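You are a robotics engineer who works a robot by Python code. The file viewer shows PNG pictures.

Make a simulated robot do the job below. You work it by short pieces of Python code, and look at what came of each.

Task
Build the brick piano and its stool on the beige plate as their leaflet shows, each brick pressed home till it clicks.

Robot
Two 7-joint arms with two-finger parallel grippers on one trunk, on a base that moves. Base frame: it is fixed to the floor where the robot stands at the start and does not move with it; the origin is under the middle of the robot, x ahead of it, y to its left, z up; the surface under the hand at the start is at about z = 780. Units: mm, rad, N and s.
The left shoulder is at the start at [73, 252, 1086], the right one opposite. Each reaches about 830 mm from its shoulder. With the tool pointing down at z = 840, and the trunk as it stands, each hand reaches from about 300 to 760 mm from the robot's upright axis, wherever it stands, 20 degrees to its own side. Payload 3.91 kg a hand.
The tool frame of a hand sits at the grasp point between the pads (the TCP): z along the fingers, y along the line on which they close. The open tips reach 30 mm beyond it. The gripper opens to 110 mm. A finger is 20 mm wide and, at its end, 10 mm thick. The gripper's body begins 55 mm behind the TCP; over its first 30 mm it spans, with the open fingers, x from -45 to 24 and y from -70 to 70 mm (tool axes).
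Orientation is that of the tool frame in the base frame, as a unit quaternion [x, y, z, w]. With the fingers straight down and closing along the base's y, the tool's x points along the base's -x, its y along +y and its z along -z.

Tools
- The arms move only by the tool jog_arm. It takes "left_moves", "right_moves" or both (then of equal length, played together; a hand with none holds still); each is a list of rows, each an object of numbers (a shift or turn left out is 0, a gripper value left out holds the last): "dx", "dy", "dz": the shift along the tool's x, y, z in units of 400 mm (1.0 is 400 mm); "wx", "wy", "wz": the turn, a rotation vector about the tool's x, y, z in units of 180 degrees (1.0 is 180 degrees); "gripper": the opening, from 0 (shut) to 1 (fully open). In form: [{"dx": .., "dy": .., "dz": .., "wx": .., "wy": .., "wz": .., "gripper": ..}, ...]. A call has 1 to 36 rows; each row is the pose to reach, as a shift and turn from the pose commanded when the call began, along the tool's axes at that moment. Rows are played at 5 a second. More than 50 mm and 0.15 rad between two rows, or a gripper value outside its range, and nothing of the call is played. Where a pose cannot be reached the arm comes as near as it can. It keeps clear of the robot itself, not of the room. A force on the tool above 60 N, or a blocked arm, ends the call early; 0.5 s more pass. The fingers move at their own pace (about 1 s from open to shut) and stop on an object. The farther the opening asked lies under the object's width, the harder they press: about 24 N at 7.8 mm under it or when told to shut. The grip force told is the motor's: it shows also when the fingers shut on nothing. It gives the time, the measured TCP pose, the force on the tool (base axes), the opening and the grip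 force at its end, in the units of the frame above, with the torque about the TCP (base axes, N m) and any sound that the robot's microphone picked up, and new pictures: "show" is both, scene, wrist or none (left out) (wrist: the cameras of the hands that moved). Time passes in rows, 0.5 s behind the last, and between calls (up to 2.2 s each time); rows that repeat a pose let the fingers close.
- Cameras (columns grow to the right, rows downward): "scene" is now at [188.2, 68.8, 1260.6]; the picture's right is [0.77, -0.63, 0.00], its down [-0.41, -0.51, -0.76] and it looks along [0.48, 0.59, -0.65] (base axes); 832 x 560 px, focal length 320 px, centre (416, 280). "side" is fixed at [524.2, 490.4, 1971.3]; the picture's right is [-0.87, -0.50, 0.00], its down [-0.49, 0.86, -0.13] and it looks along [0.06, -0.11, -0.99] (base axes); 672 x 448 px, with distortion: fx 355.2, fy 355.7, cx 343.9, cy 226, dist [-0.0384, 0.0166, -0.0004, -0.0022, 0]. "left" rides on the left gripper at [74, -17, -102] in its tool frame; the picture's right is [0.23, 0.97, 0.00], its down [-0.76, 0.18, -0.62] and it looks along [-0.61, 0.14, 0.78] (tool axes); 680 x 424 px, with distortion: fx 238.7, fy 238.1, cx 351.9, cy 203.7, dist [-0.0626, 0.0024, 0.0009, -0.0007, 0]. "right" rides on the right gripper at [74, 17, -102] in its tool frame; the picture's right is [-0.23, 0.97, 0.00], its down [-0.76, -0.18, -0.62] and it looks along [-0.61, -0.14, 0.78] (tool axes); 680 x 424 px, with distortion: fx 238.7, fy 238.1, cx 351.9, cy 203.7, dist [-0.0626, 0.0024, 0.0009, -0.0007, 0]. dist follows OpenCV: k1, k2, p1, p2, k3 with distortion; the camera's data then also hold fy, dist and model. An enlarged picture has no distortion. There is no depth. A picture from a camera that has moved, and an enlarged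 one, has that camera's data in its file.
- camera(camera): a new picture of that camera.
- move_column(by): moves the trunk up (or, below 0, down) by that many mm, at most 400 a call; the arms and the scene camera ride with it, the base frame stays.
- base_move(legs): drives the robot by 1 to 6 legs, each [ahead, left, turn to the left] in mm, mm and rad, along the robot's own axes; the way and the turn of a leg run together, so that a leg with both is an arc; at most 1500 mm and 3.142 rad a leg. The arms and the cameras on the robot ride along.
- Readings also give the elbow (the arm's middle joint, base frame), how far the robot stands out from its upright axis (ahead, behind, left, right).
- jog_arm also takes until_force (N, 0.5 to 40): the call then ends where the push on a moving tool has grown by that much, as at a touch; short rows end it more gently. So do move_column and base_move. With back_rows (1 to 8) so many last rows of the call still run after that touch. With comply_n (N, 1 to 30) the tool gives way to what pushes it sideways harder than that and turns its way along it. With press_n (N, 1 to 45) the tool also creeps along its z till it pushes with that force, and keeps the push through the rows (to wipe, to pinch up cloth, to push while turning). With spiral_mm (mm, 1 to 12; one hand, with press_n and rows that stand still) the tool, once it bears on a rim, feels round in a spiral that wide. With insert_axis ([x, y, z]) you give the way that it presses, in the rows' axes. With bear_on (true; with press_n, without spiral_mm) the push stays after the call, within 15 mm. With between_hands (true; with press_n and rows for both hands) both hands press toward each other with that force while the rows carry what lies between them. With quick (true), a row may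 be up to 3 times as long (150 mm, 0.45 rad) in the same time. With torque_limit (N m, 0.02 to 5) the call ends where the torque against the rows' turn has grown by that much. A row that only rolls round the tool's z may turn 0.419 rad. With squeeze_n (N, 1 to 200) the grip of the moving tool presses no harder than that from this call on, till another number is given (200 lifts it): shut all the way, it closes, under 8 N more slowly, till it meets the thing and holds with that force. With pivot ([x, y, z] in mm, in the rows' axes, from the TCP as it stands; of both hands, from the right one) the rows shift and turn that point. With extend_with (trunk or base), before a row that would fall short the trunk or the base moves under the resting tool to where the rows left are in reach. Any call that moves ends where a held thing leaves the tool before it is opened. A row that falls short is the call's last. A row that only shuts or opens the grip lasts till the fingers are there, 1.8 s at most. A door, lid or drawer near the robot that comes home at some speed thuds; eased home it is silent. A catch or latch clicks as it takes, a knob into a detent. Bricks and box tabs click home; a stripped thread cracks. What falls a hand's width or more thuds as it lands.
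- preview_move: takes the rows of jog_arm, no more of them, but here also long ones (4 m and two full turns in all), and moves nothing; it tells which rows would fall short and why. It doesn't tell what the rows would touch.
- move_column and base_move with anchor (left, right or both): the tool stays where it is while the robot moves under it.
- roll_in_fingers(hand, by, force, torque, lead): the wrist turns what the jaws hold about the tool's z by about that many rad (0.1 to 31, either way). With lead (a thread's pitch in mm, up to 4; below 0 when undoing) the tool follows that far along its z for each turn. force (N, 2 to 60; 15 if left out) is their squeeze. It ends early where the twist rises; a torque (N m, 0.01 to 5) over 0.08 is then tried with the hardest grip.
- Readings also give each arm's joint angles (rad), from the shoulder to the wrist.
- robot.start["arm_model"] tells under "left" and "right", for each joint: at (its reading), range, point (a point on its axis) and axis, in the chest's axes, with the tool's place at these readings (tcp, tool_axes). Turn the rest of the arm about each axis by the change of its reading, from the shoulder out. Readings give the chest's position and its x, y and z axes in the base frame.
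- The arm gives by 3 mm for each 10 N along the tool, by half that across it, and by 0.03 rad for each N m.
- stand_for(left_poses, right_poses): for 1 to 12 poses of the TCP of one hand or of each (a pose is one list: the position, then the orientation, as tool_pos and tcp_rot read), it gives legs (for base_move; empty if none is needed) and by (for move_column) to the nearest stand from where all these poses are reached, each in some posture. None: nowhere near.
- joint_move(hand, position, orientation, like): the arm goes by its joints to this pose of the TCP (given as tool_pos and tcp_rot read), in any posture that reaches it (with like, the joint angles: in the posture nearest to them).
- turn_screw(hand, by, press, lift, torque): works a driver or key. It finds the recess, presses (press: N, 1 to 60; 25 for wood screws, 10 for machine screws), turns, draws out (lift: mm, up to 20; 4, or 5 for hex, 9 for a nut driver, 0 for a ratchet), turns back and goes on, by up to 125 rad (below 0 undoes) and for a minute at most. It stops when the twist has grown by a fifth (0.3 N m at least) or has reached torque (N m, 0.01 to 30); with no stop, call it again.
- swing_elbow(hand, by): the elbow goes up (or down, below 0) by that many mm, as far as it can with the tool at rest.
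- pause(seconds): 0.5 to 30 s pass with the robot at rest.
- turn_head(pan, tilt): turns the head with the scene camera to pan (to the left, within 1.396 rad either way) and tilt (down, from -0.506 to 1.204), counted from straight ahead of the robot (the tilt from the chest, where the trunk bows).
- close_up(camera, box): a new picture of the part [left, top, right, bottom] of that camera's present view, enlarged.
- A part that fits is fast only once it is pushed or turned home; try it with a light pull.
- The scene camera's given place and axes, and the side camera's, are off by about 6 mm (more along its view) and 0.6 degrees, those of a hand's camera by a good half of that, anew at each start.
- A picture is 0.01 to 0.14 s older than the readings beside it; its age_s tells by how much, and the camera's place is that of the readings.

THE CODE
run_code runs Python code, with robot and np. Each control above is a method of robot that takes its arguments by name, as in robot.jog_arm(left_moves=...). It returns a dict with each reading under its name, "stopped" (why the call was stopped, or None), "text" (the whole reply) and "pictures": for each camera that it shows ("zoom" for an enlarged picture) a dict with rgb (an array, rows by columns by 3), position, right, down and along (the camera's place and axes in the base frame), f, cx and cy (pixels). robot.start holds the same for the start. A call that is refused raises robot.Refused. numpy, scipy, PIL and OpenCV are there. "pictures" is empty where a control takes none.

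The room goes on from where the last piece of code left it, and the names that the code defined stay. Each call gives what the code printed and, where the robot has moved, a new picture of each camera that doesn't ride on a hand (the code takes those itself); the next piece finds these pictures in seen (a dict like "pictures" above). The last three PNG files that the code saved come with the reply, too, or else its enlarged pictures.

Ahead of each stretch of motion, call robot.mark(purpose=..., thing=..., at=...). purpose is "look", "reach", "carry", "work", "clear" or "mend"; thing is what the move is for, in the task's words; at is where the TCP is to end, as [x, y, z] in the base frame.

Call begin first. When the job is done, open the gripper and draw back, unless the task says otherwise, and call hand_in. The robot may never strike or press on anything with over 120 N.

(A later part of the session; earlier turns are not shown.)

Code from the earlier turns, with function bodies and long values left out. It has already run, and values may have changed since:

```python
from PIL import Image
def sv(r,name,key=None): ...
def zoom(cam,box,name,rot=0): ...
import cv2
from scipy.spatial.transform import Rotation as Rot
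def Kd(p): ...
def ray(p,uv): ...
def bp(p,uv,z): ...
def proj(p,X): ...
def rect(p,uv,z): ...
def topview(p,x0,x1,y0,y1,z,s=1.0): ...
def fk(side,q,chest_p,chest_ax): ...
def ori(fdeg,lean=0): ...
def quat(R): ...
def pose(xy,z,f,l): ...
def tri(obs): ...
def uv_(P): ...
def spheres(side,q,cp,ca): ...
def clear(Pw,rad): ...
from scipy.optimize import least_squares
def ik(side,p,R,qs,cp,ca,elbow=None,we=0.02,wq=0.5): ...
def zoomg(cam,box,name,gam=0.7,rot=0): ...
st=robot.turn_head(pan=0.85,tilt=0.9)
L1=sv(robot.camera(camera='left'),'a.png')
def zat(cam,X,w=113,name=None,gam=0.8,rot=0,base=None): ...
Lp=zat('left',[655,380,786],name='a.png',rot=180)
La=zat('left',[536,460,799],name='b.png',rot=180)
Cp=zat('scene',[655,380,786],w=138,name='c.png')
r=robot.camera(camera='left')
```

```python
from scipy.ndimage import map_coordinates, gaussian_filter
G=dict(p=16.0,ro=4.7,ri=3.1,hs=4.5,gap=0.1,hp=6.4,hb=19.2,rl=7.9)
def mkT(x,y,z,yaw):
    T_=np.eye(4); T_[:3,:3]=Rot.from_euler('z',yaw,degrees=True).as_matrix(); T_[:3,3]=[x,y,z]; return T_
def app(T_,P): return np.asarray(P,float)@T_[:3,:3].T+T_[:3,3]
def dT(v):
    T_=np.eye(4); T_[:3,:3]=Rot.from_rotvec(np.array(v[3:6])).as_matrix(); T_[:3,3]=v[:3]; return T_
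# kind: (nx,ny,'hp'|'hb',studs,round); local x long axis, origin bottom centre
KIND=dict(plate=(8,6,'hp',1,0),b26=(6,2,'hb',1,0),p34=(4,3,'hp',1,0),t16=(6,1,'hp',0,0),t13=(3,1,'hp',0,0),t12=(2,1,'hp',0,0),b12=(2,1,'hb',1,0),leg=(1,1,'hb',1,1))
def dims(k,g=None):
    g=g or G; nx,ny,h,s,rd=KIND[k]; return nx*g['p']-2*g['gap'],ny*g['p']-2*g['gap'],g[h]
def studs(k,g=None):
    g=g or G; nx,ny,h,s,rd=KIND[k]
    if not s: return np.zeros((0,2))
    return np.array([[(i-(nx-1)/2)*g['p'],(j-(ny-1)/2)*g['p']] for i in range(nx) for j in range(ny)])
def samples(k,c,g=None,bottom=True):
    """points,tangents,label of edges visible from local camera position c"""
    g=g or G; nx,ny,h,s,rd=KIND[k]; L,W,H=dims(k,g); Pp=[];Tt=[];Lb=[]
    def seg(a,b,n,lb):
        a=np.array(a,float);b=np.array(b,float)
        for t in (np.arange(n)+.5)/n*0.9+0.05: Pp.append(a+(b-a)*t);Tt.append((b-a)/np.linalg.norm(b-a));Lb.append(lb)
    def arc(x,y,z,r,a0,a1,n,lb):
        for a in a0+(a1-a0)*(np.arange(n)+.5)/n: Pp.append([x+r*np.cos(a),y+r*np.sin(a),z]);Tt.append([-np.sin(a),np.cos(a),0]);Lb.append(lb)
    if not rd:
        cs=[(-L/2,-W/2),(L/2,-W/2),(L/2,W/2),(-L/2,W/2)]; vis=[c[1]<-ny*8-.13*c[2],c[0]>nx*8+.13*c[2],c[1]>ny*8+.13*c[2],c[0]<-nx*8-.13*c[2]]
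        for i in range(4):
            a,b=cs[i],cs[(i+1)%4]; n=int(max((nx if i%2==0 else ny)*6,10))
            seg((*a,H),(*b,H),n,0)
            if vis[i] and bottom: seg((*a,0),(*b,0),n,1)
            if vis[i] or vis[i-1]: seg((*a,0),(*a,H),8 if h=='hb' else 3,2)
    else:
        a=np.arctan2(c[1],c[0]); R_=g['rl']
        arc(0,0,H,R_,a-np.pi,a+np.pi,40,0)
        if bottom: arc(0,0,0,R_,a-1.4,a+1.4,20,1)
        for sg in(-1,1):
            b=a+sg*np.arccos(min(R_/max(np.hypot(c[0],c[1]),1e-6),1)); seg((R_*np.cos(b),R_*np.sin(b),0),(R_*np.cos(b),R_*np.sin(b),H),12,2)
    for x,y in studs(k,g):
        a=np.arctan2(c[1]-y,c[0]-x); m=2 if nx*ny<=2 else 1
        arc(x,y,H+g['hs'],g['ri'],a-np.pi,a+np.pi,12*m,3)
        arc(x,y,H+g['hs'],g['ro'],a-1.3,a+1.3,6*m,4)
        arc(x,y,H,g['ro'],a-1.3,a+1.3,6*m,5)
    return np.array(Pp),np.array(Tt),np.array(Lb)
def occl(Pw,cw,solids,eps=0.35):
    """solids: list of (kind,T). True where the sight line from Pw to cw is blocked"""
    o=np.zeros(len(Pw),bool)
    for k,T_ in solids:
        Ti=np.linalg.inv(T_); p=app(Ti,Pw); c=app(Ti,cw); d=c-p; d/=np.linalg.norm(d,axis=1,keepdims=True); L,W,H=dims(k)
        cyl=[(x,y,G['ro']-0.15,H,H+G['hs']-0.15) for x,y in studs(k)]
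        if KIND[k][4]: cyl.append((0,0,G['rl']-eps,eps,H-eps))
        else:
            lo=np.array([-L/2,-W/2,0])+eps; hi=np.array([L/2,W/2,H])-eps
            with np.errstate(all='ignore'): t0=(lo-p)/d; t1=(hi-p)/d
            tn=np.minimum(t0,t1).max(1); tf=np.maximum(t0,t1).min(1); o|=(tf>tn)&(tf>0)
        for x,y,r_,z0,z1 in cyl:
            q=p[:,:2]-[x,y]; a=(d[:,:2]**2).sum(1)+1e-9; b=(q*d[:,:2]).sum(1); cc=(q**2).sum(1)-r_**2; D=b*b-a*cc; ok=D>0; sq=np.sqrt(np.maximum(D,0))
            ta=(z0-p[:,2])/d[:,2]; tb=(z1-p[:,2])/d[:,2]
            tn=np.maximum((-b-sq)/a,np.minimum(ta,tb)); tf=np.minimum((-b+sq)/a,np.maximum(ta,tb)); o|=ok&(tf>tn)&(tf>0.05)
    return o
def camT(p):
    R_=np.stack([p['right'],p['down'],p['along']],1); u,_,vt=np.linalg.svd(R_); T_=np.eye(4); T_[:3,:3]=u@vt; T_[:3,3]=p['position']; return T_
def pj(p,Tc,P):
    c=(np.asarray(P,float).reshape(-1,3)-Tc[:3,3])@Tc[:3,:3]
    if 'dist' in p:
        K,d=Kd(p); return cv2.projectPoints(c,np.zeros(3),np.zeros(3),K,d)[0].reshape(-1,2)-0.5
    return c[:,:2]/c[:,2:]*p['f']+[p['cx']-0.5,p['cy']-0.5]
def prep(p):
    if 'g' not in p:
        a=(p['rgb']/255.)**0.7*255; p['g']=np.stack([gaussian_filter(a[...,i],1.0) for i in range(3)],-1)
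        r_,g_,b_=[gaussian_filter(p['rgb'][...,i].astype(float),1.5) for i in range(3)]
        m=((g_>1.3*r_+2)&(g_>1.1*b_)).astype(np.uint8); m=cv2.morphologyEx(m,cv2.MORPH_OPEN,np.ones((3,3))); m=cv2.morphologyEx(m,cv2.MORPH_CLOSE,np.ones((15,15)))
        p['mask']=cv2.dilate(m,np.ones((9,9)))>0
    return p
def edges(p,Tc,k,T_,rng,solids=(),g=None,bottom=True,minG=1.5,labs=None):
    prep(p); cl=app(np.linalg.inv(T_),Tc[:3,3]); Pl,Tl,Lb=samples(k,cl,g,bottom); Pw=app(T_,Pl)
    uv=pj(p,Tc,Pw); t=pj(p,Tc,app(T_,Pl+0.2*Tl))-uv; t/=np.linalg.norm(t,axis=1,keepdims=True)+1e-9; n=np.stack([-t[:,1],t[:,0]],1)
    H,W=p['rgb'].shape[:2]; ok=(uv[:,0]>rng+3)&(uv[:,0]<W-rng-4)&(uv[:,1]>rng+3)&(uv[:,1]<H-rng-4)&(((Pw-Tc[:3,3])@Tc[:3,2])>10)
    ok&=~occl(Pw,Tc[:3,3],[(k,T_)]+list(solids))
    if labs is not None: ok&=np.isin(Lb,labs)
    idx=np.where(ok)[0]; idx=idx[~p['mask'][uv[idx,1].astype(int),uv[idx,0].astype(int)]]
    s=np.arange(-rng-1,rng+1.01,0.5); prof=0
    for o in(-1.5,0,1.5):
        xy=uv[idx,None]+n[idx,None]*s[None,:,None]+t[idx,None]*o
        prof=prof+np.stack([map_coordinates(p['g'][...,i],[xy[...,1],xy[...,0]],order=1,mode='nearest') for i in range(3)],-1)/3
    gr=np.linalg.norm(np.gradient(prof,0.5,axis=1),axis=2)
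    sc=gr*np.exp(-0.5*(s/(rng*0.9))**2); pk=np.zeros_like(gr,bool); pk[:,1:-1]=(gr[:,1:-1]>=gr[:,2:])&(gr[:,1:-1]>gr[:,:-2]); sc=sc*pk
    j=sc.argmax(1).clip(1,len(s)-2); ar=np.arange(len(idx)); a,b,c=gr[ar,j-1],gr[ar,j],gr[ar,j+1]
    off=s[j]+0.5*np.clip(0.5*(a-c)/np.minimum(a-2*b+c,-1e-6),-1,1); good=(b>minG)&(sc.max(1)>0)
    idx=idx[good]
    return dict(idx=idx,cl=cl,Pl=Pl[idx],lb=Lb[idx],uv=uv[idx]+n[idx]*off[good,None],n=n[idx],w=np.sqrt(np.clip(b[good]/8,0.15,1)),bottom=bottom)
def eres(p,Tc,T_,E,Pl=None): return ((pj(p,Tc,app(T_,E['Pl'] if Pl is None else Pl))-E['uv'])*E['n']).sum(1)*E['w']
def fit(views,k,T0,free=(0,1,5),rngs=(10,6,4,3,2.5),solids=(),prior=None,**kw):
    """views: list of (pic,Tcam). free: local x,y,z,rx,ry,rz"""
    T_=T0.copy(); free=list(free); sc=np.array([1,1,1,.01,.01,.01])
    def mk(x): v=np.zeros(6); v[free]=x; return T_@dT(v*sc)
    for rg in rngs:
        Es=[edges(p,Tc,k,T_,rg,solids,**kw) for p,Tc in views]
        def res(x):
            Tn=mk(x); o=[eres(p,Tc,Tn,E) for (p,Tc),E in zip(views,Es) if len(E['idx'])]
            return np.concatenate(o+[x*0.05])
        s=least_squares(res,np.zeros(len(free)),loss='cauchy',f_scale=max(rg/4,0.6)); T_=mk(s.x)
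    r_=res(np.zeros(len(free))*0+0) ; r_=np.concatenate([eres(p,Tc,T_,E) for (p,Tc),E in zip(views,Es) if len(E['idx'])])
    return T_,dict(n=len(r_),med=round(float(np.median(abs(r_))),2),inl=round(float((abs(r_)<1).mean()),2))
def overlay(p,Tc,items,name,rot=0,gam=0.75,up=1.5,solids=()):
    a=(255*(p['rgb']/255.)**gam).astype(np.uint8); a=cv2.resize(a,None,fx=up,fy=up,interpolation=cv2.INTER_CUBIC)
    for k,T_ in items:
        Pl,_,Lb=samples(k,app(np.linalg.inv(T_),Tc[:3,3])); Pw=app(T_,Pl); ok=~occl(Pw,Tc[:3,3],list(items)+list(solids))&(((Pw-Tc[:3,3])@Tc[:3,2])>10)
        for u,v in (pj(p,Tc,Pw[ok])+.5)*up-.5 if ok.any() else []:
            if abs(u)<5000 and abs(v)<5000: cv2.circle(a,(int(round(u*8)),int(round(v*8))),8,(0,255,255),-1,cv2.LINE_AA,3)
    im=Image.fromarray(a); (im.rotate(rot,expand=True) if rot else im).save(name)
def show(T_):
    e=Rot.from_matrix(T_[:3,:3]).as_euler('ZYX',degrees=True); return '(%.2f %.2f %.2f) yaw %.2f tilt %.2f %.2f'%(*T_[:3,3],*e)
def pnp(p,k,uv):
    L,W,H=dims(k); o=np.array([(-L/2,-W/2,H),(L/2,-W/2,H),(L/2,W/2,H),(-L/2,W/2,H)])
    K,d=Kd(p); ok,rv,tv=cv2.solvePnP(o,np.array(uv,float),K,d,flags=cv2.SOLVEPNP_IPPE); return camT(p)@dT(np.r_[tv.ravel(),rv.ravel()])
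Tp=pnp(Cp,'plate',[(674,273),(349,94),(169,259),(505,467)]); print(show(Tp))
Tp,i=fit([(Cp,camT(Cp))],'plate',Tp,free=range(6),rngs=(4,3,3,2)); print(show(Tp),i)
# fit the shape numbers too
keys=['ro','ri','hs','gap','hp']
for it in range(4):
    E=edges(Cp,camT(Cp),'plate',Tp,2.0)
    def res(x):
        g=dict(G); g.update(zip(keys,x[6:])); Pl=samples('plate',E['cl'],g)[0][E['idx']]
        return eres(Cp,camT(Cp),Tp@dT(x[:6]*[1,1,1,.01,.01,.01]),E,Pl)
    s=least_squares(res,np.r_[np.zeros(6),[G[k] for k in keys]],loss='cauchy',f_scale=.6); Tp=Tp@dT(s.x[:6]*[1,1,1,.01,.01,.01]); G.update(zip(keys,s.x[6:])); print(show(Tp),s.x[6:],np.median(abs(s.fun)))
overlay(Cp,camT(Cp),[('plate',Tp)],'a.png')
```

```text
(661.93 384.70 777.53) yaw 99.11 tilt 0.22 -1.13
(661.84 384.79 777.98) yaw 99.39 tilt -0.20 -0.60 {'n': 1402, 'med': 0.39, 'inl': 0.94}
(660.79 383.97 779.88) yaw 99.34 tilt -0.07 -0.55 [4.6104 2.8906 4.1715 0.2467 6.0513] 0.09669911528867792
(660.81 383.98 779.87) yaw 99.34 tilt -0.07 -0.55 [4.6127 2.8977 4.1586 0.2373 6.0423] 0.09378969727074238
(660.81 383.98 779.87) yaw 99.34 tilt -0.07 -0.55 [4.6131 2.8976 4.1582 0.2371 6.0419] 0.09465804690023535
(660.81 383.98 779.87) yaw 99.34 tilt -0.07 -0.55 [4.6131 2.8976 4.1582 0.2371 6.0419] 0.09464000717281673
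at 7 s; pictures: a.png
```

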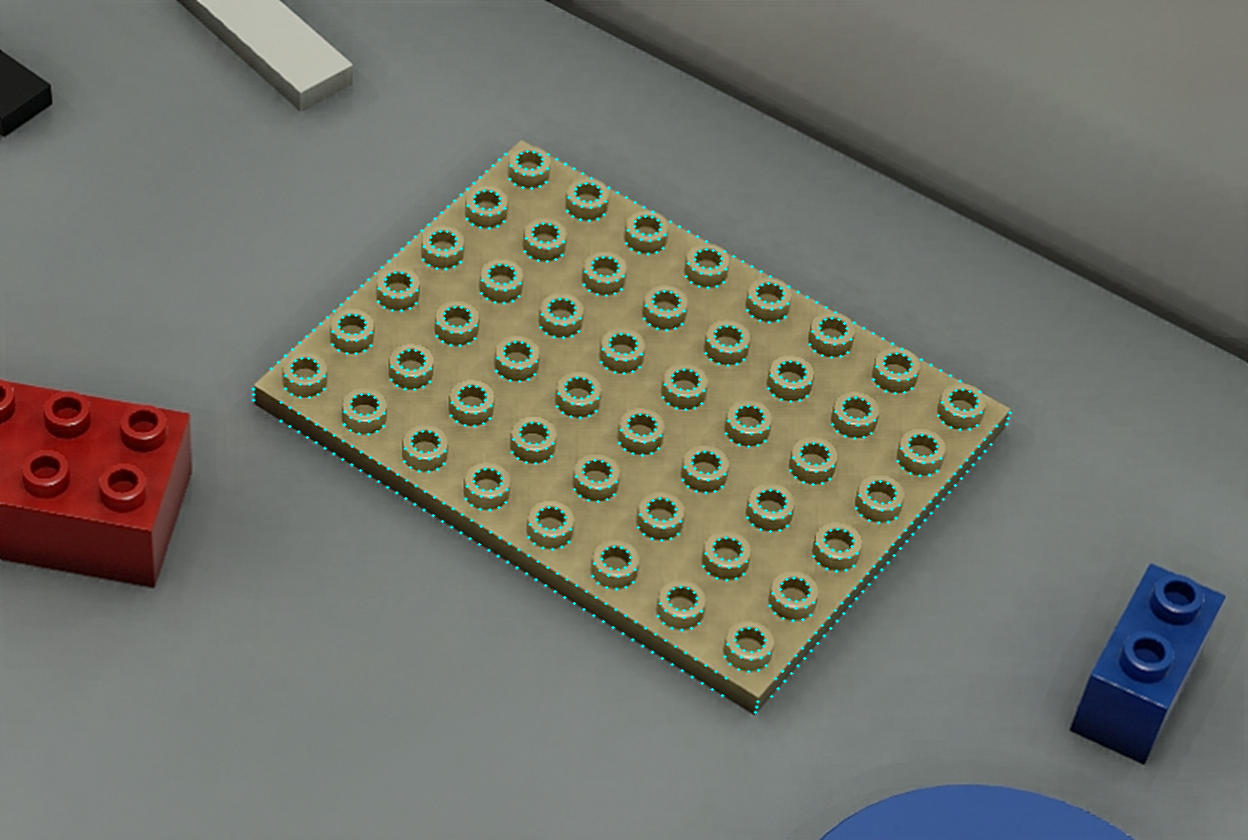

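```python
G.update(ro=4.65,ri=2.9,hs=4.2,gap=0.2,hp=6.4,h0=6.05); KIND['plate']=(8,6,'h0',1,0)
def toolT(s,side='left'):
    T_=np.eye(4); T_[:3,:3]=Rot.from_quat(s[side+'_tcp_rot']).as_matrix(); T_[:3,3]=s[side+'_tool_pos']; return T_
inv=np.linalg.inv
M0=inv(toolT(robot.start))@camT(robot.start['pictures']['left']); M1=inv(toolT(st))@camT(L1)
print(M0,'\n',M1)
Tl=camT(Lp)
Tp1,i=fit([(Lp,Tl)],'plate',mkT(660,384,780,99.3),free=(0,1,5),rngs=(20,14,10,6)); Tp1,i=fit([(Lp,Tl)],'plate',Tp1,free=range(6),rngs=(6,4,3,2)); print('plate',show(Tp1),i)
uvr=lambda uv:[(680-u,424-v) for u,v in uv]
Ta=pnp(La,'b26',uvr([(580,144),(518,34),(177,171),(225,293)])); print(show(Ta))
Ta,i=fit([(La,Tl)],'b26',Ta,free=range(6),rngs=(6,4,3,2)); print('brickA',show(Ta),i)
overlay(Lp,Tl,[('plate',Tp1)],'a.png',180); overlay(La,Tl,[('b26',Ta)],'b.png',180)
Lw=zat('left',[700,560,780],w=300,name='c.png',rot=180)
```

```text
[[   0.2261   -0.7622   -0.6066   74.7327]
 [   0.9741    0.1744    0.1439  -16.3571]
 [  -0.0039   -0.6235    0.7819 -103.2673]
 [   0.        0.        0.        1.    ]] 
 [[   0.2267   -0.7607   -0.6083   73.7758]
 [   0.974     0.1767    0.1421  -18.9082]
 [  -0.0006   -0.6247    0.7809 -101.5621]
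 [   0.        0.        0.        1.    ]]
plate (663.43 381.73 777.80) yaw 98.43 tilt 0.16 -1.85 {'n': 595, 'med': 0.73, 'inl': 0.66}
(452.33 449.97 1016.85) yaw 4.12 tilt 64.56 -29.89
brickA (452.27 450.55 1015.85) yaw 7.42 tilt 65.11 -27.22 {'n': 101, 'med': 0.76, 'inl': 0.59}
at 7 s; pictures: a.png, b.png, c.png
```

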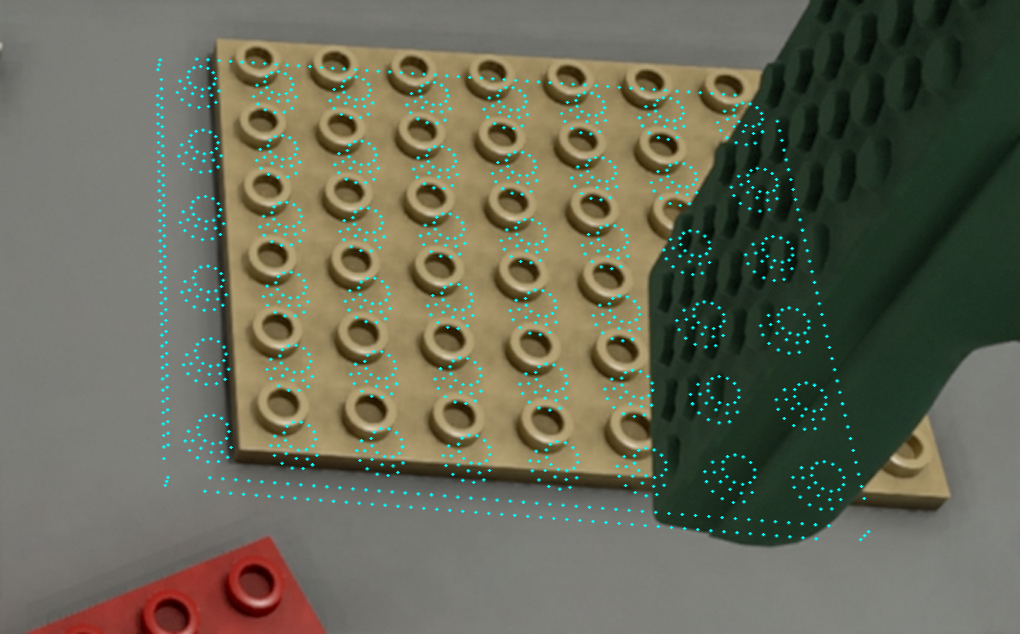

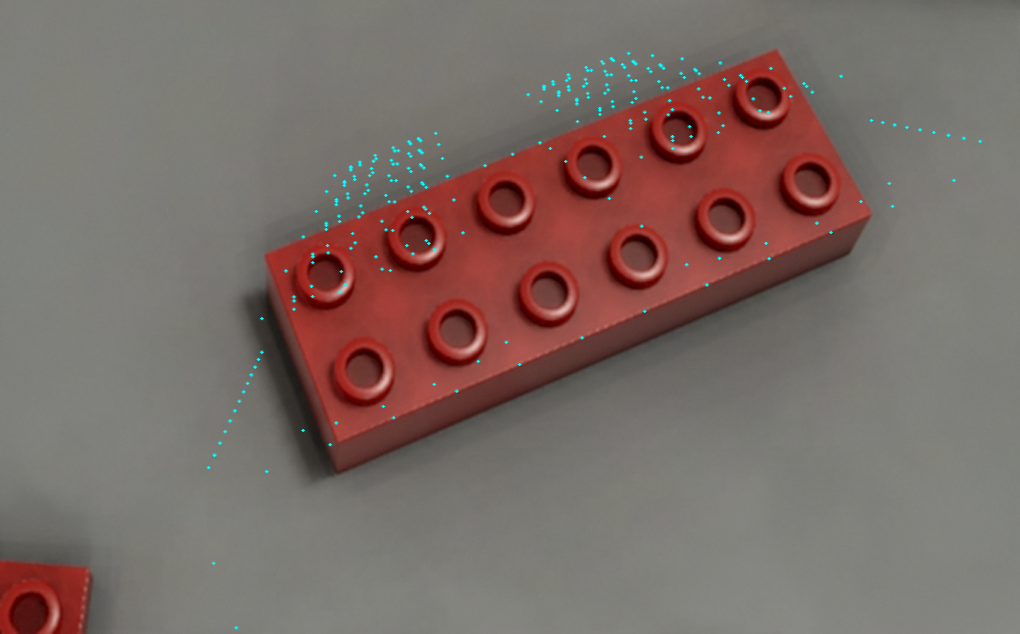

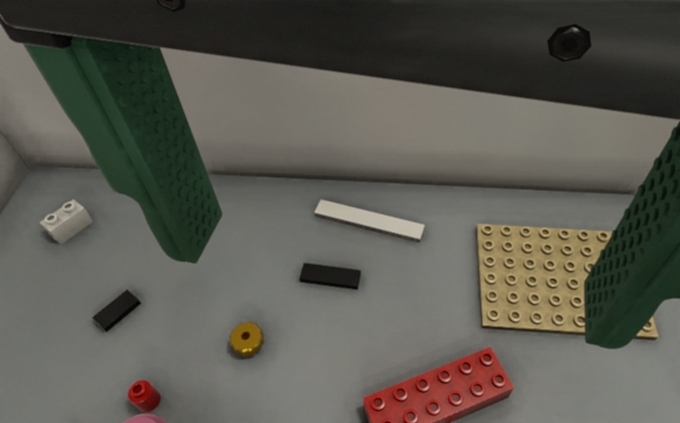

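```python
def coarse(p,Tc,k,T0,rx=12,ryaw=4,step=1.0,solids=(),syaw=2):
    prep(p)
    if 'gx' not in p:
        a=np.stack([gaussian_filter(p['g'][...,i],1.5) for i in range(3)],-1); p['gy'],p['gx']=np.gradient(a,axis=(0,1))
    H,W=p['rgb'].shape[:2]; Pl,Tl_,Lb=samples(k,app(inv(T0),Tc[:3,3])); ok=~occl(app(T0,Pl),Tc[:3,3],[(k,T0)]+list(solids)); Pl,Tl_,Lb=Pl[ok],Tl_[ok],Lb[ok]
    wt=np.where(Lb<3,3.,1.); best=(-1,None)
    for yw in np.arange(-ryaw,ryaw+.01,syaw):
        T1=T0@mkT(0,0,0,yw); uv=pj(p,Tc,app(T1,Pl)); t=pj(p,Tc,app(T1,Pl+.2*Tl_))-uv; t/=np.linalg.norm(t,axis=1,keepdims=True)+1e-9; n=np.stack([-t[:,1],t[:,0]],1)
        for dx in np.arange(-rx,rx+.01,step):
            for dy in np.arange(-rx,rx+.01,step):
                uv=np.round(pj(p,Tc,app(T1,Pl+[dx,dy,0]))).astype(int); m=(uv[:,0]>=0)&(uv[:,0]<W)&(uv[:,1]>=0)&(uv[:,1]<H); u,v=uv[m].T
                g=np.linalg.norm(p['gx'][v,u]*n[m,:1]+p['gy'][v,u]*n[m,1:],axis=1)*~p['mask'][v,u]
                sc=(np.minimum(g,6)*wt[m]).sum()
                if sc>best[0]: best=(sc,T1@mkT(dx,dy,0,0))
    return best[1]
Tp1=coarse(Lp,Tl,'plate',mkT(660,384,780,99.3),ryaw=0); Tp1,i=fit([(Lp,Tl)],'plate',Tp1,free=range(6),rngs=(6,4,3,2)); print('plate',show(Tp1),i)
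Ta=coarse(La,Tl,'b26',mkT(540,464,780,125)); Ta,i=fit([(La,Tl)],'b26',Ta,free=range(6),rngs=(6,4,3,2)); print('brickA',show(Ta),i)
overlay(Lp,Tl,[('plate',Tp1)],'a.png',180); overlay(La,Tl,[('b26',Ta)],'b.png',180)
print('far edge',uv_(bp(Lw,uvr([(40,167),(300,177),(600,192)]),780)), uv_(Tp1[:3,3]), uv_(bp(Lw,uvr([(370,218)]),786)))
print('scene far edge',uv_(bp(Cp,[(370,2),(830,238)],780)),uv_(Tp[:3,3]))
Sp=zat('side',[655,380,786],w=112); Ts=coarse(Sp,camT(Sp),'plate',mkT(655.5,380,780,99),rx=4,ryaw=0); Ts,i=fit([(Sp,camT(Sp))],'plate',Ts,free=(0,1,2,5),rngs=(3,2,2)); print('side',show(Ts),i)
```

```text
plate (665.65 386.50 783.41) yaw 98.91 tilt 0.32 -0.06 {'n': 938, 'med': 0.22, 'inl': 0.99}
brickA (546.61 454.34 780.85) yaw 125.82 tilt -2.24 0.24 {'n': 313, 'med': 0.42, 'inl': 0.73}
far edge [[815.6445 737.6167 780.    ]
 [820.5621 484.8054 780.    ]
 [821.6726 203.5868 780.    ]] [719.3614 273.848  783.4097] [770.9168 414.0448 786.    ]
scene far edge [[810.8938 361.4064 780.    ]
 [812.7684 178.9479 780.    ]] [714.1824 272.1475 779.8686]
side (655.41 380.54 776.49) yaw 98.86 tilt 0.00 0.00 {'n': 1320, 'med': 0.61, 'inl': 0.76}
at 7 s; pictures: a.png, b.png
```

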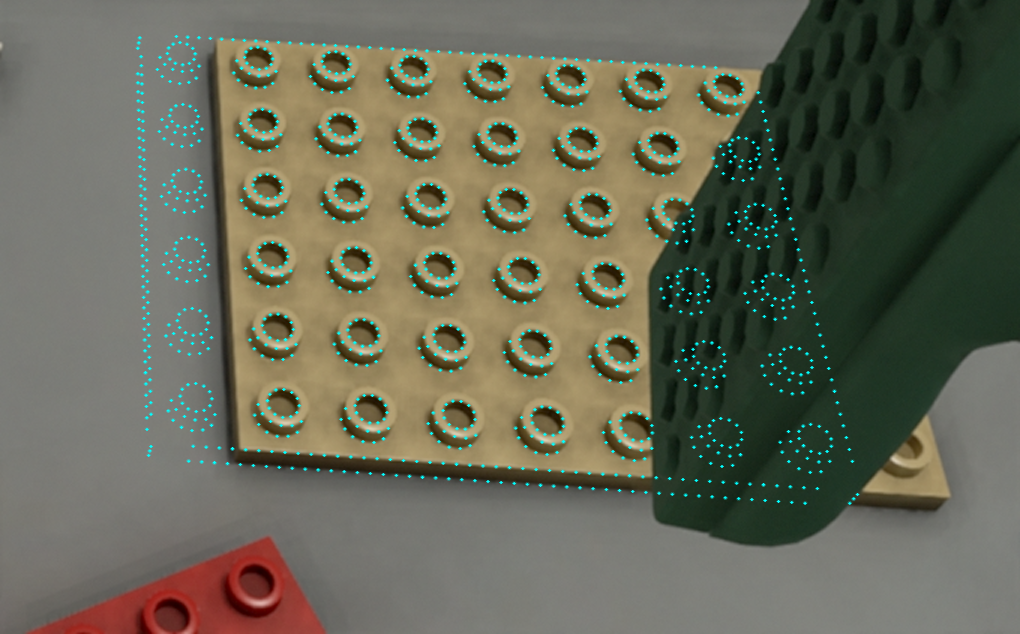

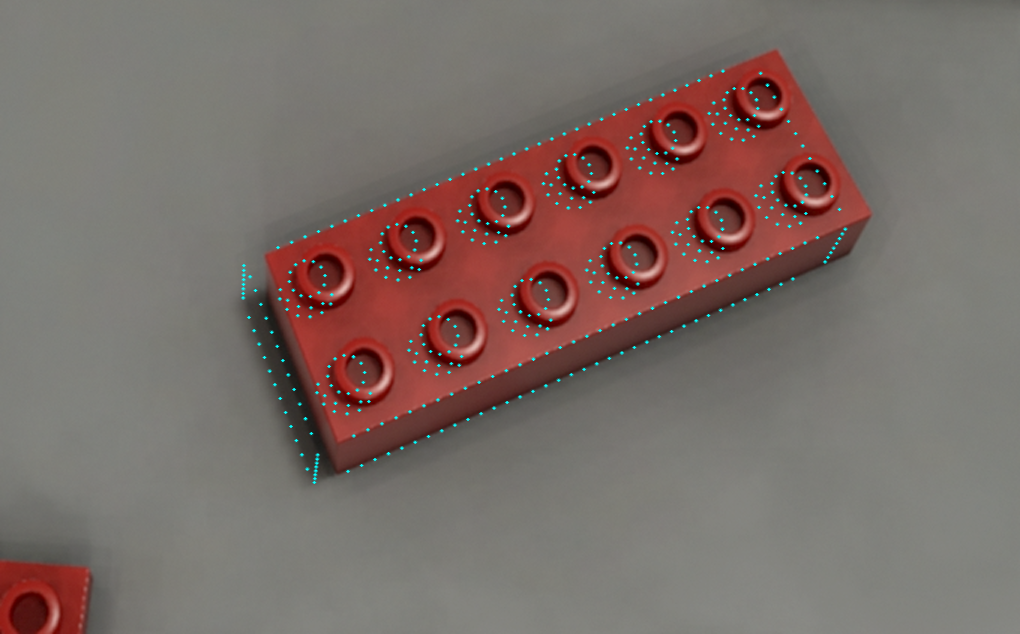

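```python
Tp1,i=fit([(Lp,Tl)],'plate',Tp1@mkT(-16,0,0,0),free=range(6),rngs=(4,3,2)); print('plate',show(Tp1),i)
Ta,i=fit([(La,Tl)],'b26',Ta@mkT(-4.5,0,0,0),free=range(6),rngs=(8,6,4,3,2)); print('brickA',show(Ta),i)
Mn=M0.copy(); Mn[:3,3]=[74,-17.3,-102.3]; Mn[:3,:3]=Rot.from_matrix([M0[:3,:3],M1[:3,:3]]).mean().as_matrix()
for nm,sg in(('a.png',-1),('b.png',1)):
    X=app(camT(L1)@inv(Mn),[0,sg*55,22]); p=zat('left',X,w=113)
    pts=[(x,sg*y,z) for x in(-10,10) for y in (55.1,65.1) for z in(30,10)]
    a=cv2.resize((255*(p['rgb']/255.)**.55).astype(np.uint8),None,fx=1.5,fy=1.5,interpolation=cv2.INTER_CUBIC)
    for q_,(u,v) in zip(pts,(pj(p,Mn,pts)+.5)*1.5): cv2.circle(a,(int(u),int(v)),3,(255,255,0),-1); cv2.putText(a,str(q_),(int(u)+4,int(v)),0,.4,(255,255,0))
    Image.fromarray(a).save(nm)
    if sg<0: Fm=p
    else: Fp=p
```

```text
plate (668.07 370.71 783.58) yaw 98.92 tilt 0.33 -0.03 {'n': 970, 'med': 0.2, 'inl': 1.0}
brickA (549.02 450.59 781.73) yaw 125.17 tilt 0.54 0.07 {'n': 424, 'med': 0.32, 'inl': 0.9}
at 7 s; pictures: a.png, b.png
```

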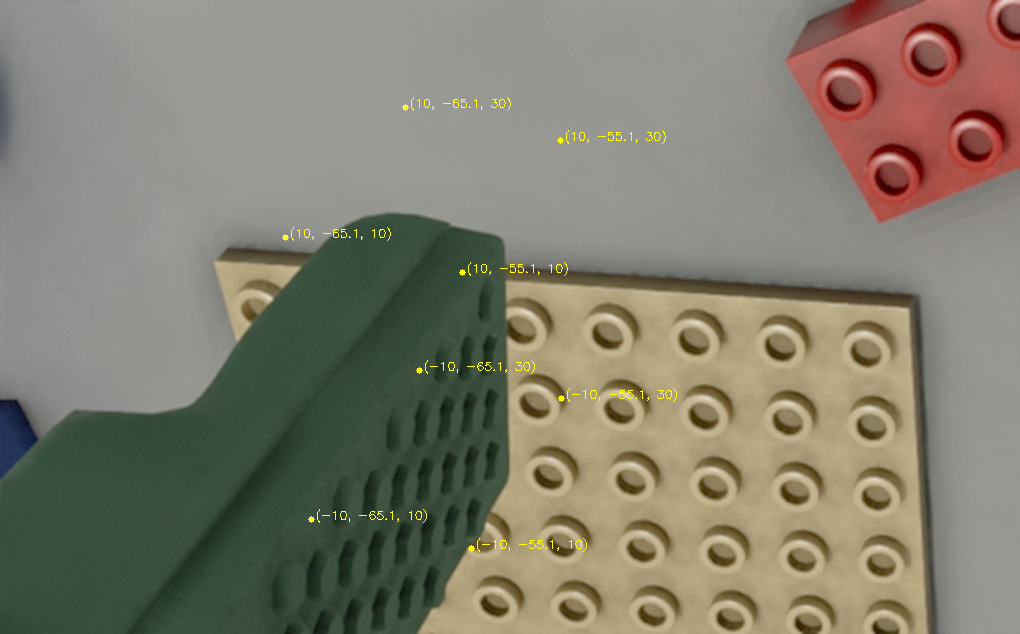

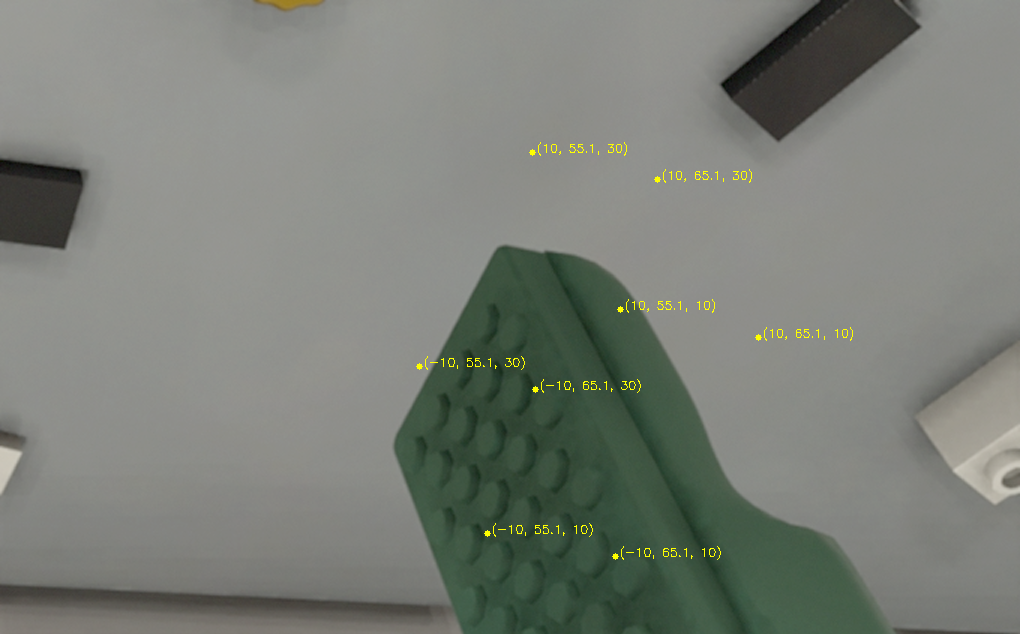

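```python
from scipy.spatial.transform import Slerp
from scipy.interpolate import PchipInterpolator
def tipT(tip,f,lean):
    T_=np.eye(4); T_[:3,:3]=ori(f,lean); T_[:3,3]=np.array(tip,float)-30*T_[:3,2]; return T_
def tipof(T_): return T_[:3,3]+30*T_[:3,2]
def row(T0,T1,g=None):
    D=inv(T0)@T1; w=Rot.from_matrix(D[:3,:3]).as_rotvec()/np.pi; t=D[:3,3]/400
    d=dict(dx=t[0],dy=t[1],dz=t[2],wx=w[0],wy=w[1],wz=w[2]); d={k:float(v) for k,v in d.items()}
    if g is not None: d['gripper']=float(np.clip(g/110.,0,1))
    return d
def path(T0,Ts,speed=34,wspeed=0.11,minrows=2):
    """smooth poses through Ts, eased at both ends"""
    Ts=[T0]+list(Ts); tips=np.array([tipof(T_) for T_ in Ts]); Rs=Rot.from_matrix([T_[:3,:3] for T_ in Ts])
    seg=[max(np.linalg.norm(tips[i+1]-tips[i])/speed,(Rs[i].inv()*Rs[i+1]).magnitude()/wspeed,0.3) for i in range(len(Ts)-1)]
    s=np.r_[0,np.cumsum(seg)]; n=max(int(np.ceil(s[-1]*1.12+1.2)),minrows)
    while True:
        w=np.minimum(np.minimum(np.arange(n)+0.9,n-np.arange(n)-0.35),2.2); t=np.cumsum(w)/w.sum()*s[-1]; t[-1]=s[-1]
        Pp=PchipInterpolator(s,tips)(t); Rr=Slerp(s,Rs)(np.clip(t,0,s[-1])).as_matrix(); out=[]
        for p_,R_ in zip(Pp,Rr):
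            T_=np.eye(4); T_[:3,:3]=R_; T_[:3,3]=p_-30*R_[:,2]; out.append(T_)
        al=[T0]+out
        if all(np.linalg.norm(a[:3,3]-b[:3,3])<48 and Rot.from_matrix(a[:3,:3].T@b[:3,:3]).magnitude()<0.145 for a,b in zip(al,al[1:])): return out,t/s[-1]
        n+=1
def brief(r):
    T_=toolT(r); e=T_[:3,:3]; f=np.degrees(np.arctan2(-e[0,1],e[1,1])); l=np.degrees(np.arccos(np.clip(-e[2,2],-1,1)))
    known=('stopped','text','pictures','time_s','trunk travel left (down, up)','robot x, y, heading','stands out','chest position','chest axes','head pan, tilt')
    ex={k:v for k,v in r.items() if k not in known and not k.startswith(('right_','left_'))}
    print('t',r['time_s'],'tip',tipof(T_).round(1),'f %.1f lean %.1f'%(f,l),'F',r['left_contact_force'],'M',r['left_torque'],'w',r['left_width'],r['left_grasp_force'],'elbow',uv_(r['left_elbow']).round(),'q',r['left_joint angles'],'stop:',r['stopped'],ex)
def go(Ts,g=None,gfrom=0.0,speed=34,wspeed=0.11,hold=0,T0=None,check=True,**kw):
    global st
    T0=toolT(st) if T0 is None else T0; poses,fr=path(T0,Ts,speed,wspeed)
    rows=[row(T0,T_,g if (g is not None and f_>=gfrom) else None) for T_,f_ in zip(poses,fr)]; rows+=[rows[-1]]*hold
    if check:
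        pv=robot.preview_move(left_moves=rows)
        if 'fall short' in pv['text'] and 'would fall short' in pv['text']: print('PREVIEW',pv['text']); raise RuntimeError('short')
    st=robot.jog_arm(left_moves=rows,**kw); brief(st); return st
OBS=[]  # (tool reading, reported cam, object name, object pose in camera)
OBS.append((toolT(st),Tl,'plate',inv(Tl)@Tp1)); OBS.append((toolT(st),Tl,'brickA',inv(Tl)@Ta))
Th=tipT([541,459,830],35.2,10)
poses,_=path(toolT(st),[Th]); print(len(poses),robot.preview_move(left_moves=[row(toolT(st),T_) for T_ in poses])['text'])
robot.mark(purpose='reach',thing='red 2x6 brick',at=Th[:3,3].tolist())
go([Th],check=False)
L2=sv(robot.camera(camera='left'),'a.png'); print(st['text'])
```

```text
8 every row is in reach
t 9.0 tip [540.6 457.8 830.9] f 34.8 lean 10.1 F [0.3, -0.3, 0.4] M [0.0, 0.0, 0.01] w 110.2 0.0 elbow [ 412.  577. 1179.] q [0.028, 1.941, 0.211, 2.332, 1.395, -1.114, 1.583] stop: None {"left joints allow a turn about the tool's z of": [4.538, -1.396]}
time_s: 9.0
left_tool_pos: [536.3, 454.8, 860.4]
left_tcp_rot: [-0.298, 0.95, 0.027, 0.084]
left_contact_force: [0.3, -0.3, 0.4]
left_torque: [0.0, 0.0, 0.01]
left_width: 110.2
left_grasp_force: 0.0
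left_joint angles: [0.028, 1.941, 0.211, 2.332, 1.395, -1.114, 1.583]
left_elbow: [313.0, 635.6, 1179.2]
right_tool_pos: [583.2, 2.7, 1175.3]
right_tcp_rot: [-0.003, 0.991, 0.002, 0.131]
right_contact_force: [-0.6, 0.3, -0.2]
right_torque: [0.03, 0.02, 0.02]
right_width: 110.2
right_grasp_force: 0.0
right_joint angles: [2.559, 0.387, -1.232, 1.78, 1.843, -1.923, 1.471]
right_elbow: [510.0, -280.0, 1234.2]
left joints allow a turn about the tool's z of: [4.538, -1.396]
trunk travel left (down, up): [-350.0, 165.0]
robot x, y, heading: [151.2, 70.5, 0.003]
stands out: [459.0, 306.0, 639.0, 419.0]
chest position: [208.0, 72.8, 1094.4]
chest axes: [[0.8592, 0.0015, -0.5117], [-0.0017, 1.0, 0.0001], [0.5117, 0.0008, 0.8592]]
head pan, tilt: [0.85, 0.902]
at 9 s; pictures: scene, side, a.png
```

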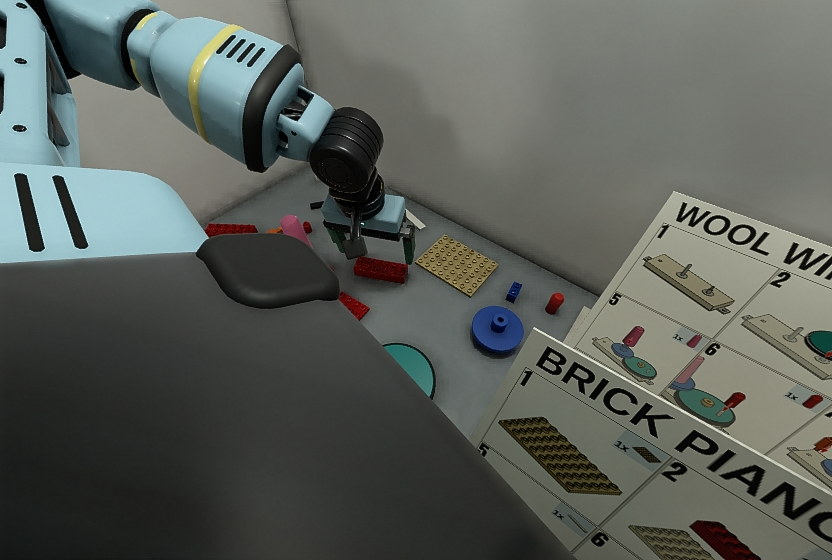

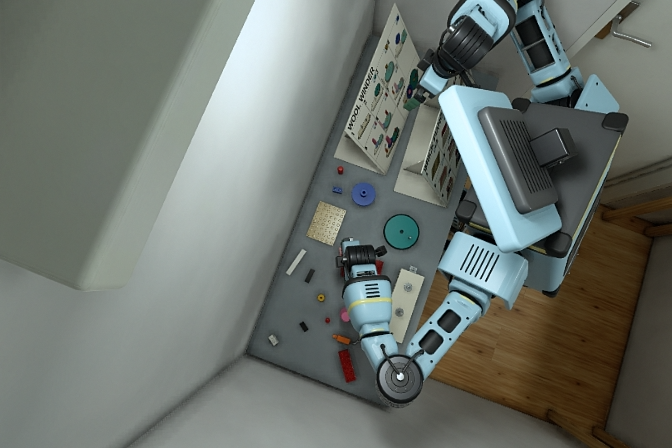

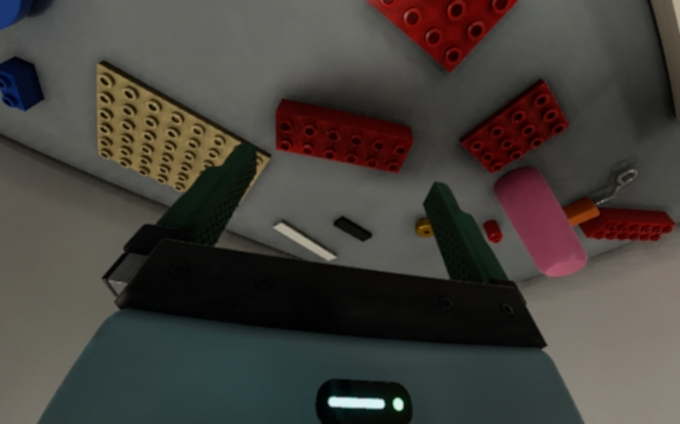

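```python
def zbox(k,T_,Tc,base,cam='left',minw=113,mar=1.15):
    L,W,H=dims(k); c=app(T_,[(x*L/2,y*W/2,z) for x in(-1,1) for y in(-1,1) for z in(0,H+4)]); uv=pj(base,Tc,c)
    lo,hi=uv.min(0),uv.max(0); Hh,Ww=base['rgb'].shape[:2]; w=max((hi[0]-lo[0])*mar+10,((hi[1]-lo[1])*mar+10)*Ww/Hh,minw); w=min(w,Ww-2); h=w*Hh/Ww; u,v=(lo+hi)/2
    u=np.clip(u,w/2,Ww-w/2); v=np.clip(v,h/2,Hh-h/2)
    return robot.close_up(camera=cam,box=[int(u-w/2),int(v-h/2),int(u+w/2),int(v+h/2)])['pictures']['zoom']
Tc2=camT(L2)
pa=zbox('b26',mkT(546,455,781,125),Tc2,L2,mar=1.3); pp=zbox('plate',mkT(664,376,782,99),Tc2,L2)
Ta2=coarse(pa,Tc2,'b26',mkT(546,455,781,125),rx=12,ryaw=2); Ta2,i=fit([(pa,Tc2)],'b26',Ta2,free=range(6),rngs=(14,10,6,4,3,2)); print('brickA',show(Ta2),i)
Tp2=coarse(pp,Tc2,'plate',mkT(666,376,782,99),rx=8,ryaw=2); Tp2,i=fit([(pp,Tc2)],'plate',Tp2,free=range(6),rngs=(10,8,6,4,3,2)); print('plate',show(Tp2),i)
overlay(pa,Tc2,[('b26',Ta2)],'a.png',180); overlay(pp,Tc2,[('plate',Tp2)],'b.png',180)
print(inv(toolT(st))@Tc2)
```

```text
brickA (547.97 454.90 784.13) yaw 125.16 tilt 0.24 -0.48 {'n': 426, 'med': 0.35, 'inl': 0.92}
plate (667.12 374.21 785.30) yaw 98.79 tilt 0.29 -0.16 {'n': 967, 'med': 0.46, 'inl': 0.98}
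[[   0.2268   -0.7621   -0.6064   73.6109]
 [   0.974     0.177     0.1418  -17.1093]
 [  -0.0007   -0.6228    0.7824 -102.2594]
 [   0.        0.        0.        1.    ]]
at 9 s; pictures: a.png, b.png
```

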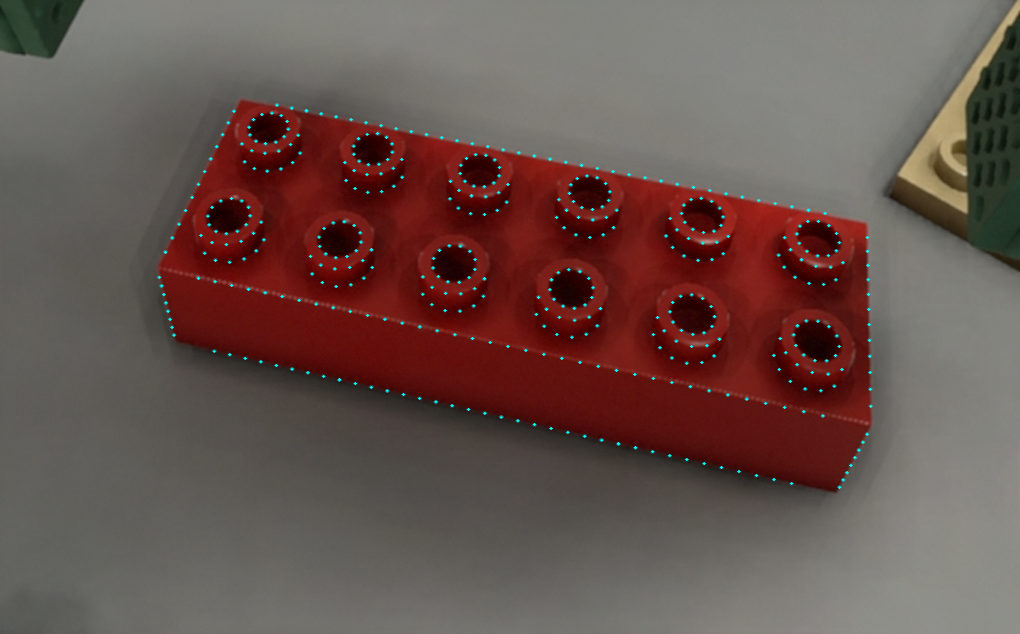

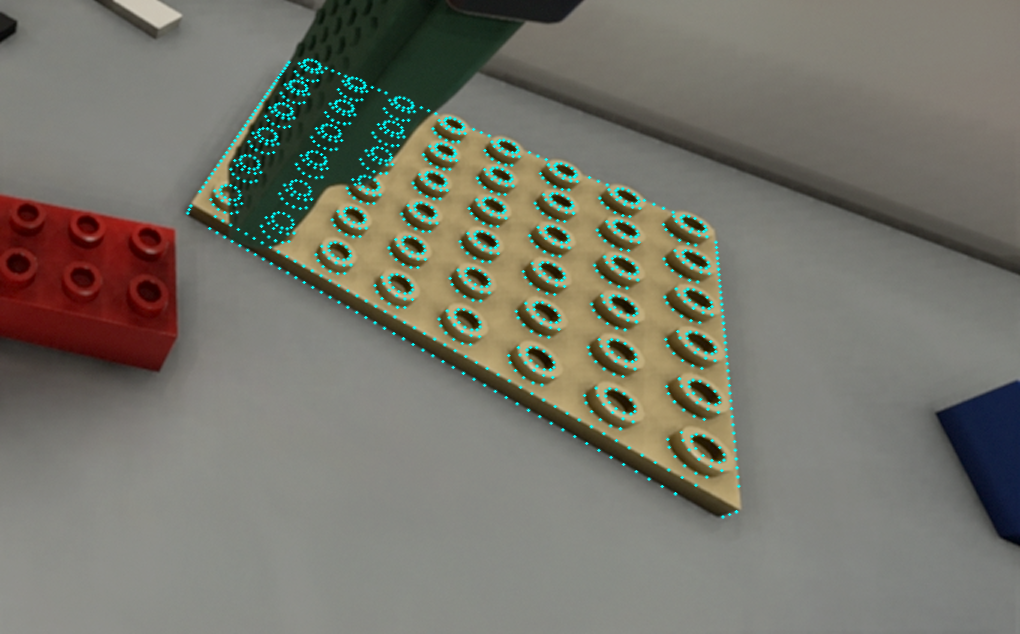

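```python
def fitshape(p,Tc,k,T_,keys,rg=2.5):
    g=dict(G)
    for it in range(3):
        E=edges(p,Tc,k,T_,rg,g=g)
        def res(x):
            g2=dict(g); g2.update(zip(keys,x[6:])); Pl=samples(k,E['cl'],g2)[0][E['idx']]
            return eres(p,Tc,T_@dT(x[:6]*[1,1,1,.01,.01,.01]),E,Pl)
        s=least_squares(res,np.r_[np.zeros(6),[g[k_] for k_ in keys]],loss='cauchy',f_scale=.6); T_=T_@dT(s.x[:6]*[1,1,1,.01,.01,.01]); g.update(zip(keys,s.x[6:]))
    print(show(T_),dict(zip(keys,s.x[6:].round(2))),np.median(abs(s.fun)).round(2)); return T_
fitshape(pa,Tc2,'b26',Ta2,['ro','ri','hs','gap','hb'],4); fitshape(La,Tl,'b26',Ta,['ro','ri','hs','gap','hb']); fitshape(pp,Tc2,'plate',Tp2,['ro','ri','hs','gap','h0']); fitshape(Lp,Tl,'plate',Tp1,['ro','ri','hs','gap','h0'])
```

```text
(547.72 454.68 784.65) yaw 125.15 tilt 0.29 -0.28 {'ro': np.float64(4.53), 'ri': np.float64(-17.15), 'hs': np.float64(4.24), 'gap': np.float64(0.32), 'hb': np.float64(18.8)} 0.11
(548.57 450.64 782.85) yaw 125.18 tilt 0.46 0.41 {'ro': np.float64(4.68), 'ri': np.float64(-212.88), 'hs': np.float64(4.77), 'gap': np.float64(0.29), 'hb': np.float64(18.88)} 0.12
(666.87 374.29 785.74) yaw 98.83 tilt 0.26 -0.23 {'ro': np.float64(4.43), 'ri': np.float64(5.18), 'hs': np.float64(4.01), 'gap': np.float64(0.19), 'h0': np.float64(5.77)} 0.24
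(667.97 370.75 783.89) yaw 98.92 tilt 0.30 0.01 {'ro': np.float64(4.58), 'ri': np.float64(-42.06), 'hs': np.float64(3.99), 'gap': np.float64(0.2), 'h0': np.float64(5.91)} 0.16
at 9 s; pictures: none, as the robot has not moved
```

```python
G.update(hb=18.8,hp=6.0,h0=6.0,hs=4.2,ro=4.6,ri=2.9,gap=0.22)
Ta,_=fit([(La,Tl)],'b26',Ta,free=range(6),rngs=(4,3,2)); Tp1,_=fit([(Lp,Tl)],'plate',Tp1,free=range(6),rngs=(3,2))
Ta2,_=fit([(pa,Tc2)],'b26',Ta2,free=range(6),rngs=(4,3,2)); Tp2,_=fit([(pp,Tc2)],'plate',Tp2,free=range(6),rngs=(3,2))
Tt1=OBS[0][0]
# views: tool reading, reported camera; observations: view, object, kind, picture, pose in camera
VIEWS=[(Tt1,Tl),(toolT(st),Tc2)]
OB=[(0,'plate','plate',Lp,inv(Tl)@Tp1),(0,'brickA','b26',La,inv(Tl)@Ta),(1,'plate','plate',pp,inv(Tc2)@Tp2),(1,'brickA','b26',pa,inv(Tc2)@Ta2)]
FT=[(Fm,(10,-55.1),(502/1.5-.5,235/1.5-.5)),(Fm,(-10,-55.1),(508/1.5-.5,477/1.5-.5)),(Fp,(10,55.1),(501/1.5-.5,242/1.5-.5)),(Fp,(-10,55.1),(393/1.5-.5,446/1.5-.5))]
def info(p,k,Tco):
    E=edges(p,np.eye(4),k,Tco,2.5); sc=np.array([1,1,1,.01,.01,.01]); r0=eres(p,np.eye(4),Tco,E)
    J=np.stack([(eres(p,np.eye(4),Tco@dT(np.eye(6)[i]*sc*.01),E)-r0)/.01 for i in range(6)],1)
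    C_=inv(J.T@J)*(2.5**2)+np.diag([.08,.08,.08,.08,.08,.05])**2
    return np.linalg.cholesky(inv(C_)).T
def lg(T_): return np.r_[T_[:3,3],Rot.from_matrix(T_[:3,:3]).as_rotvec()*100]
SC=np.array([1,1,1,.01,.01,.01]); INF={}; HELD=[]
def calib(useF=True,verbose=True):
    names=sorted({o[1] for o in OB}); nv=len(VIEWS)
    for j,o in enumerate(OB):
        if id(o[3]) not in INF: INF[id(o[3])]=info(o[3],o[2],o[4])
    init={}
    for v,n,k,p,Tco in OB:
        T_=VIEWS[v][0]@Mn@Tco; init[n]=[T_[0,3],T_[1,3],np.degrees(np.arctan2(T_[1,0],T_[0,0]))]
    def un(x): return Mn@dT(x[:6]*SC),x[6],x[7:9],{n:x[9+3*i:12+3*i] for i,n in enumerate(names)},x[9+3*len(names):].reshape(nv,6)
    def res(x):
        M,zt,fg,ob,dv=un(x); o=[x[:3]/6,x[3:6]/1.2,[(zt-780)/4],(dv/[.35,.35,.35,.15,.15,.15]).ravel(),[(fg[0]-10)/1,(fg[1]-30)/3]]
        for v,n,k,p,Tco in OB:
            T_=inv(VIEWS[v][0]@dT(dv[v]*SC)@M)@mkT(ob[n][0],ob[n][1],zt,ob[n][2]); o.append(INF[id(p)]@lg(inv(Tco)@T_))
        for Tco in HELD: o.append([(M@Tco)[1,3]/0.15])
        if useF:
            for p,(fx,fy),uv in FT: o.append((pj(p,M,[np.sign(fx)*fg[0],fy,fg[1]])[0]-uv)/4)
        return np.concatenate(o)
    x0=np.r_[np.zeros(6),780,10,30,np.concatenate([init[n] for n in names]),np.zeros(6*nv)]
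    s=least_squares(res,x0); M,zt,fg,ob,dv=un(s.x); sd=np.sqrt(np.diag(inv(s.jac.T@s.jac)))
    if verbose: print('M pos',M[:3,3].round(2),'drot deg',np.degrees(s.x[3:6]*.01).round(2),'sd',sd[:9].round(2),'table',round(zt,2),'finger',fg.round(2),'chi2',round(2*s.cost,1),len(s.fun)-len(x0)); print({n:v.round(2) for n,v in ob.items()})
    return M,zt,ob,dv
calib(False); M,ZT,OBJ,DV=calib(True)
```

```text
M pos [ 77.14 -16.55 -99.72] drot deg [-0.03  0.    0.31] sd [2.1  2.24 2.62 0.17 0.64 0.65 3.29 1.   3.  ] table 781.37 finger [10. 30.] chi2 5.9 18
{'brickA': array([544.68, 454.06, 124.94]), 'plate': array([663.72, 373.37,  98.62])}
M pos [ 77.99 -15.6  -96.79] drot deg [-0.01  0.11  0.15] sd [0.55 1.27 1.53 0.16 0.31 0.29 1.92 0.24 1.94] table 778.38 finger [ 9.58 29.5 ] chi2 8.8 26
{'brickA': array([543.72, 455.01, 125.13]), 'plate': array([663.03, 374.69,  98.82])}
at 9 s; pictures: none, as the robot has not moved
```

```python
def fvec(f): a=np.radians(f); return np.array([np.cos(a),np.sin(a),0])
def grab(Tg,via=(),g=None,speed=22,**kw):
    global st
    T0=toolT(st); poses,fr=path(T0,list(via)+[Tg],speed,0.11); rows=[row(T0,T_,g) for T_ in poses]; rows+=[row(T0,Tg,g),row(T0,Tg,0)]
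    pv=robot.preview_move(left_moves=rows)
    if 'would fall short' in pv['text']: print(pv['text']); raise RuntimeError
    st=robot.jog_arm(left_moves=rows,**kw); brief(st)
b=OBJ['brickA']; fA=b[2]-90
Tg=tipT(np.r_[b[:2],ZT+8.5]+1.0*fvec(fA),fA,10)
robot.mark(purpose='reach',thing='red 2x6 brick',at=Tg[:3,3].tolist())
grab(Tg)
L3=sv(robot.camera(camera='left'),'a.png')
Tc=toolT(st)@M; T0_=mkT(b[0],b[1],ZT,b[2]); pa3=zbox('b26',T0_,Tc,L3)
Tb=coarse(pa3,Tc,'b26',T0_,rx=3,ryaw=0,step=.5); Tb,i=fit([(pa3,Tc)],'b26',Tb,free=range(6),rngs=(10,6,4,3,2)); print(show(Tb),i); overlay(pa3,Tc,[('b26',Tb)],'b.png',180)
print((inv(toolT(st))@Tb).round(3))
```

```text
t 11.4 tip [543.1 455.5 786.3] f 35.2 lean 10.2 F [-0.1, 0.4, 0.1] M [0.0, -0.01, 0.01] w 0.1 17.9 elbow [ 437.  560. 1177.] q [-0.182, 1.995, 0.257, 2.297, 1.269, -0.998, 1.689] stop: None {"left joints allow a turn about the tool's z of": [4.887, -1.396]}
(546.63 459.36 778.39) yaw 123.77 tilt 1.31 -2.67 {'n': 48, 'med': 0.48, 'inl': 0.81}
[[-0.02   0.991 -0.131 -3.642]
 [ 0.999  0.024  0.027  1.072]
 [ 0.03  -0.13  -0.991 38.664]
 [ 0.     0.     0.     1.   ]]
at 11 s; pictures: scene, side, a.png, b.png
```

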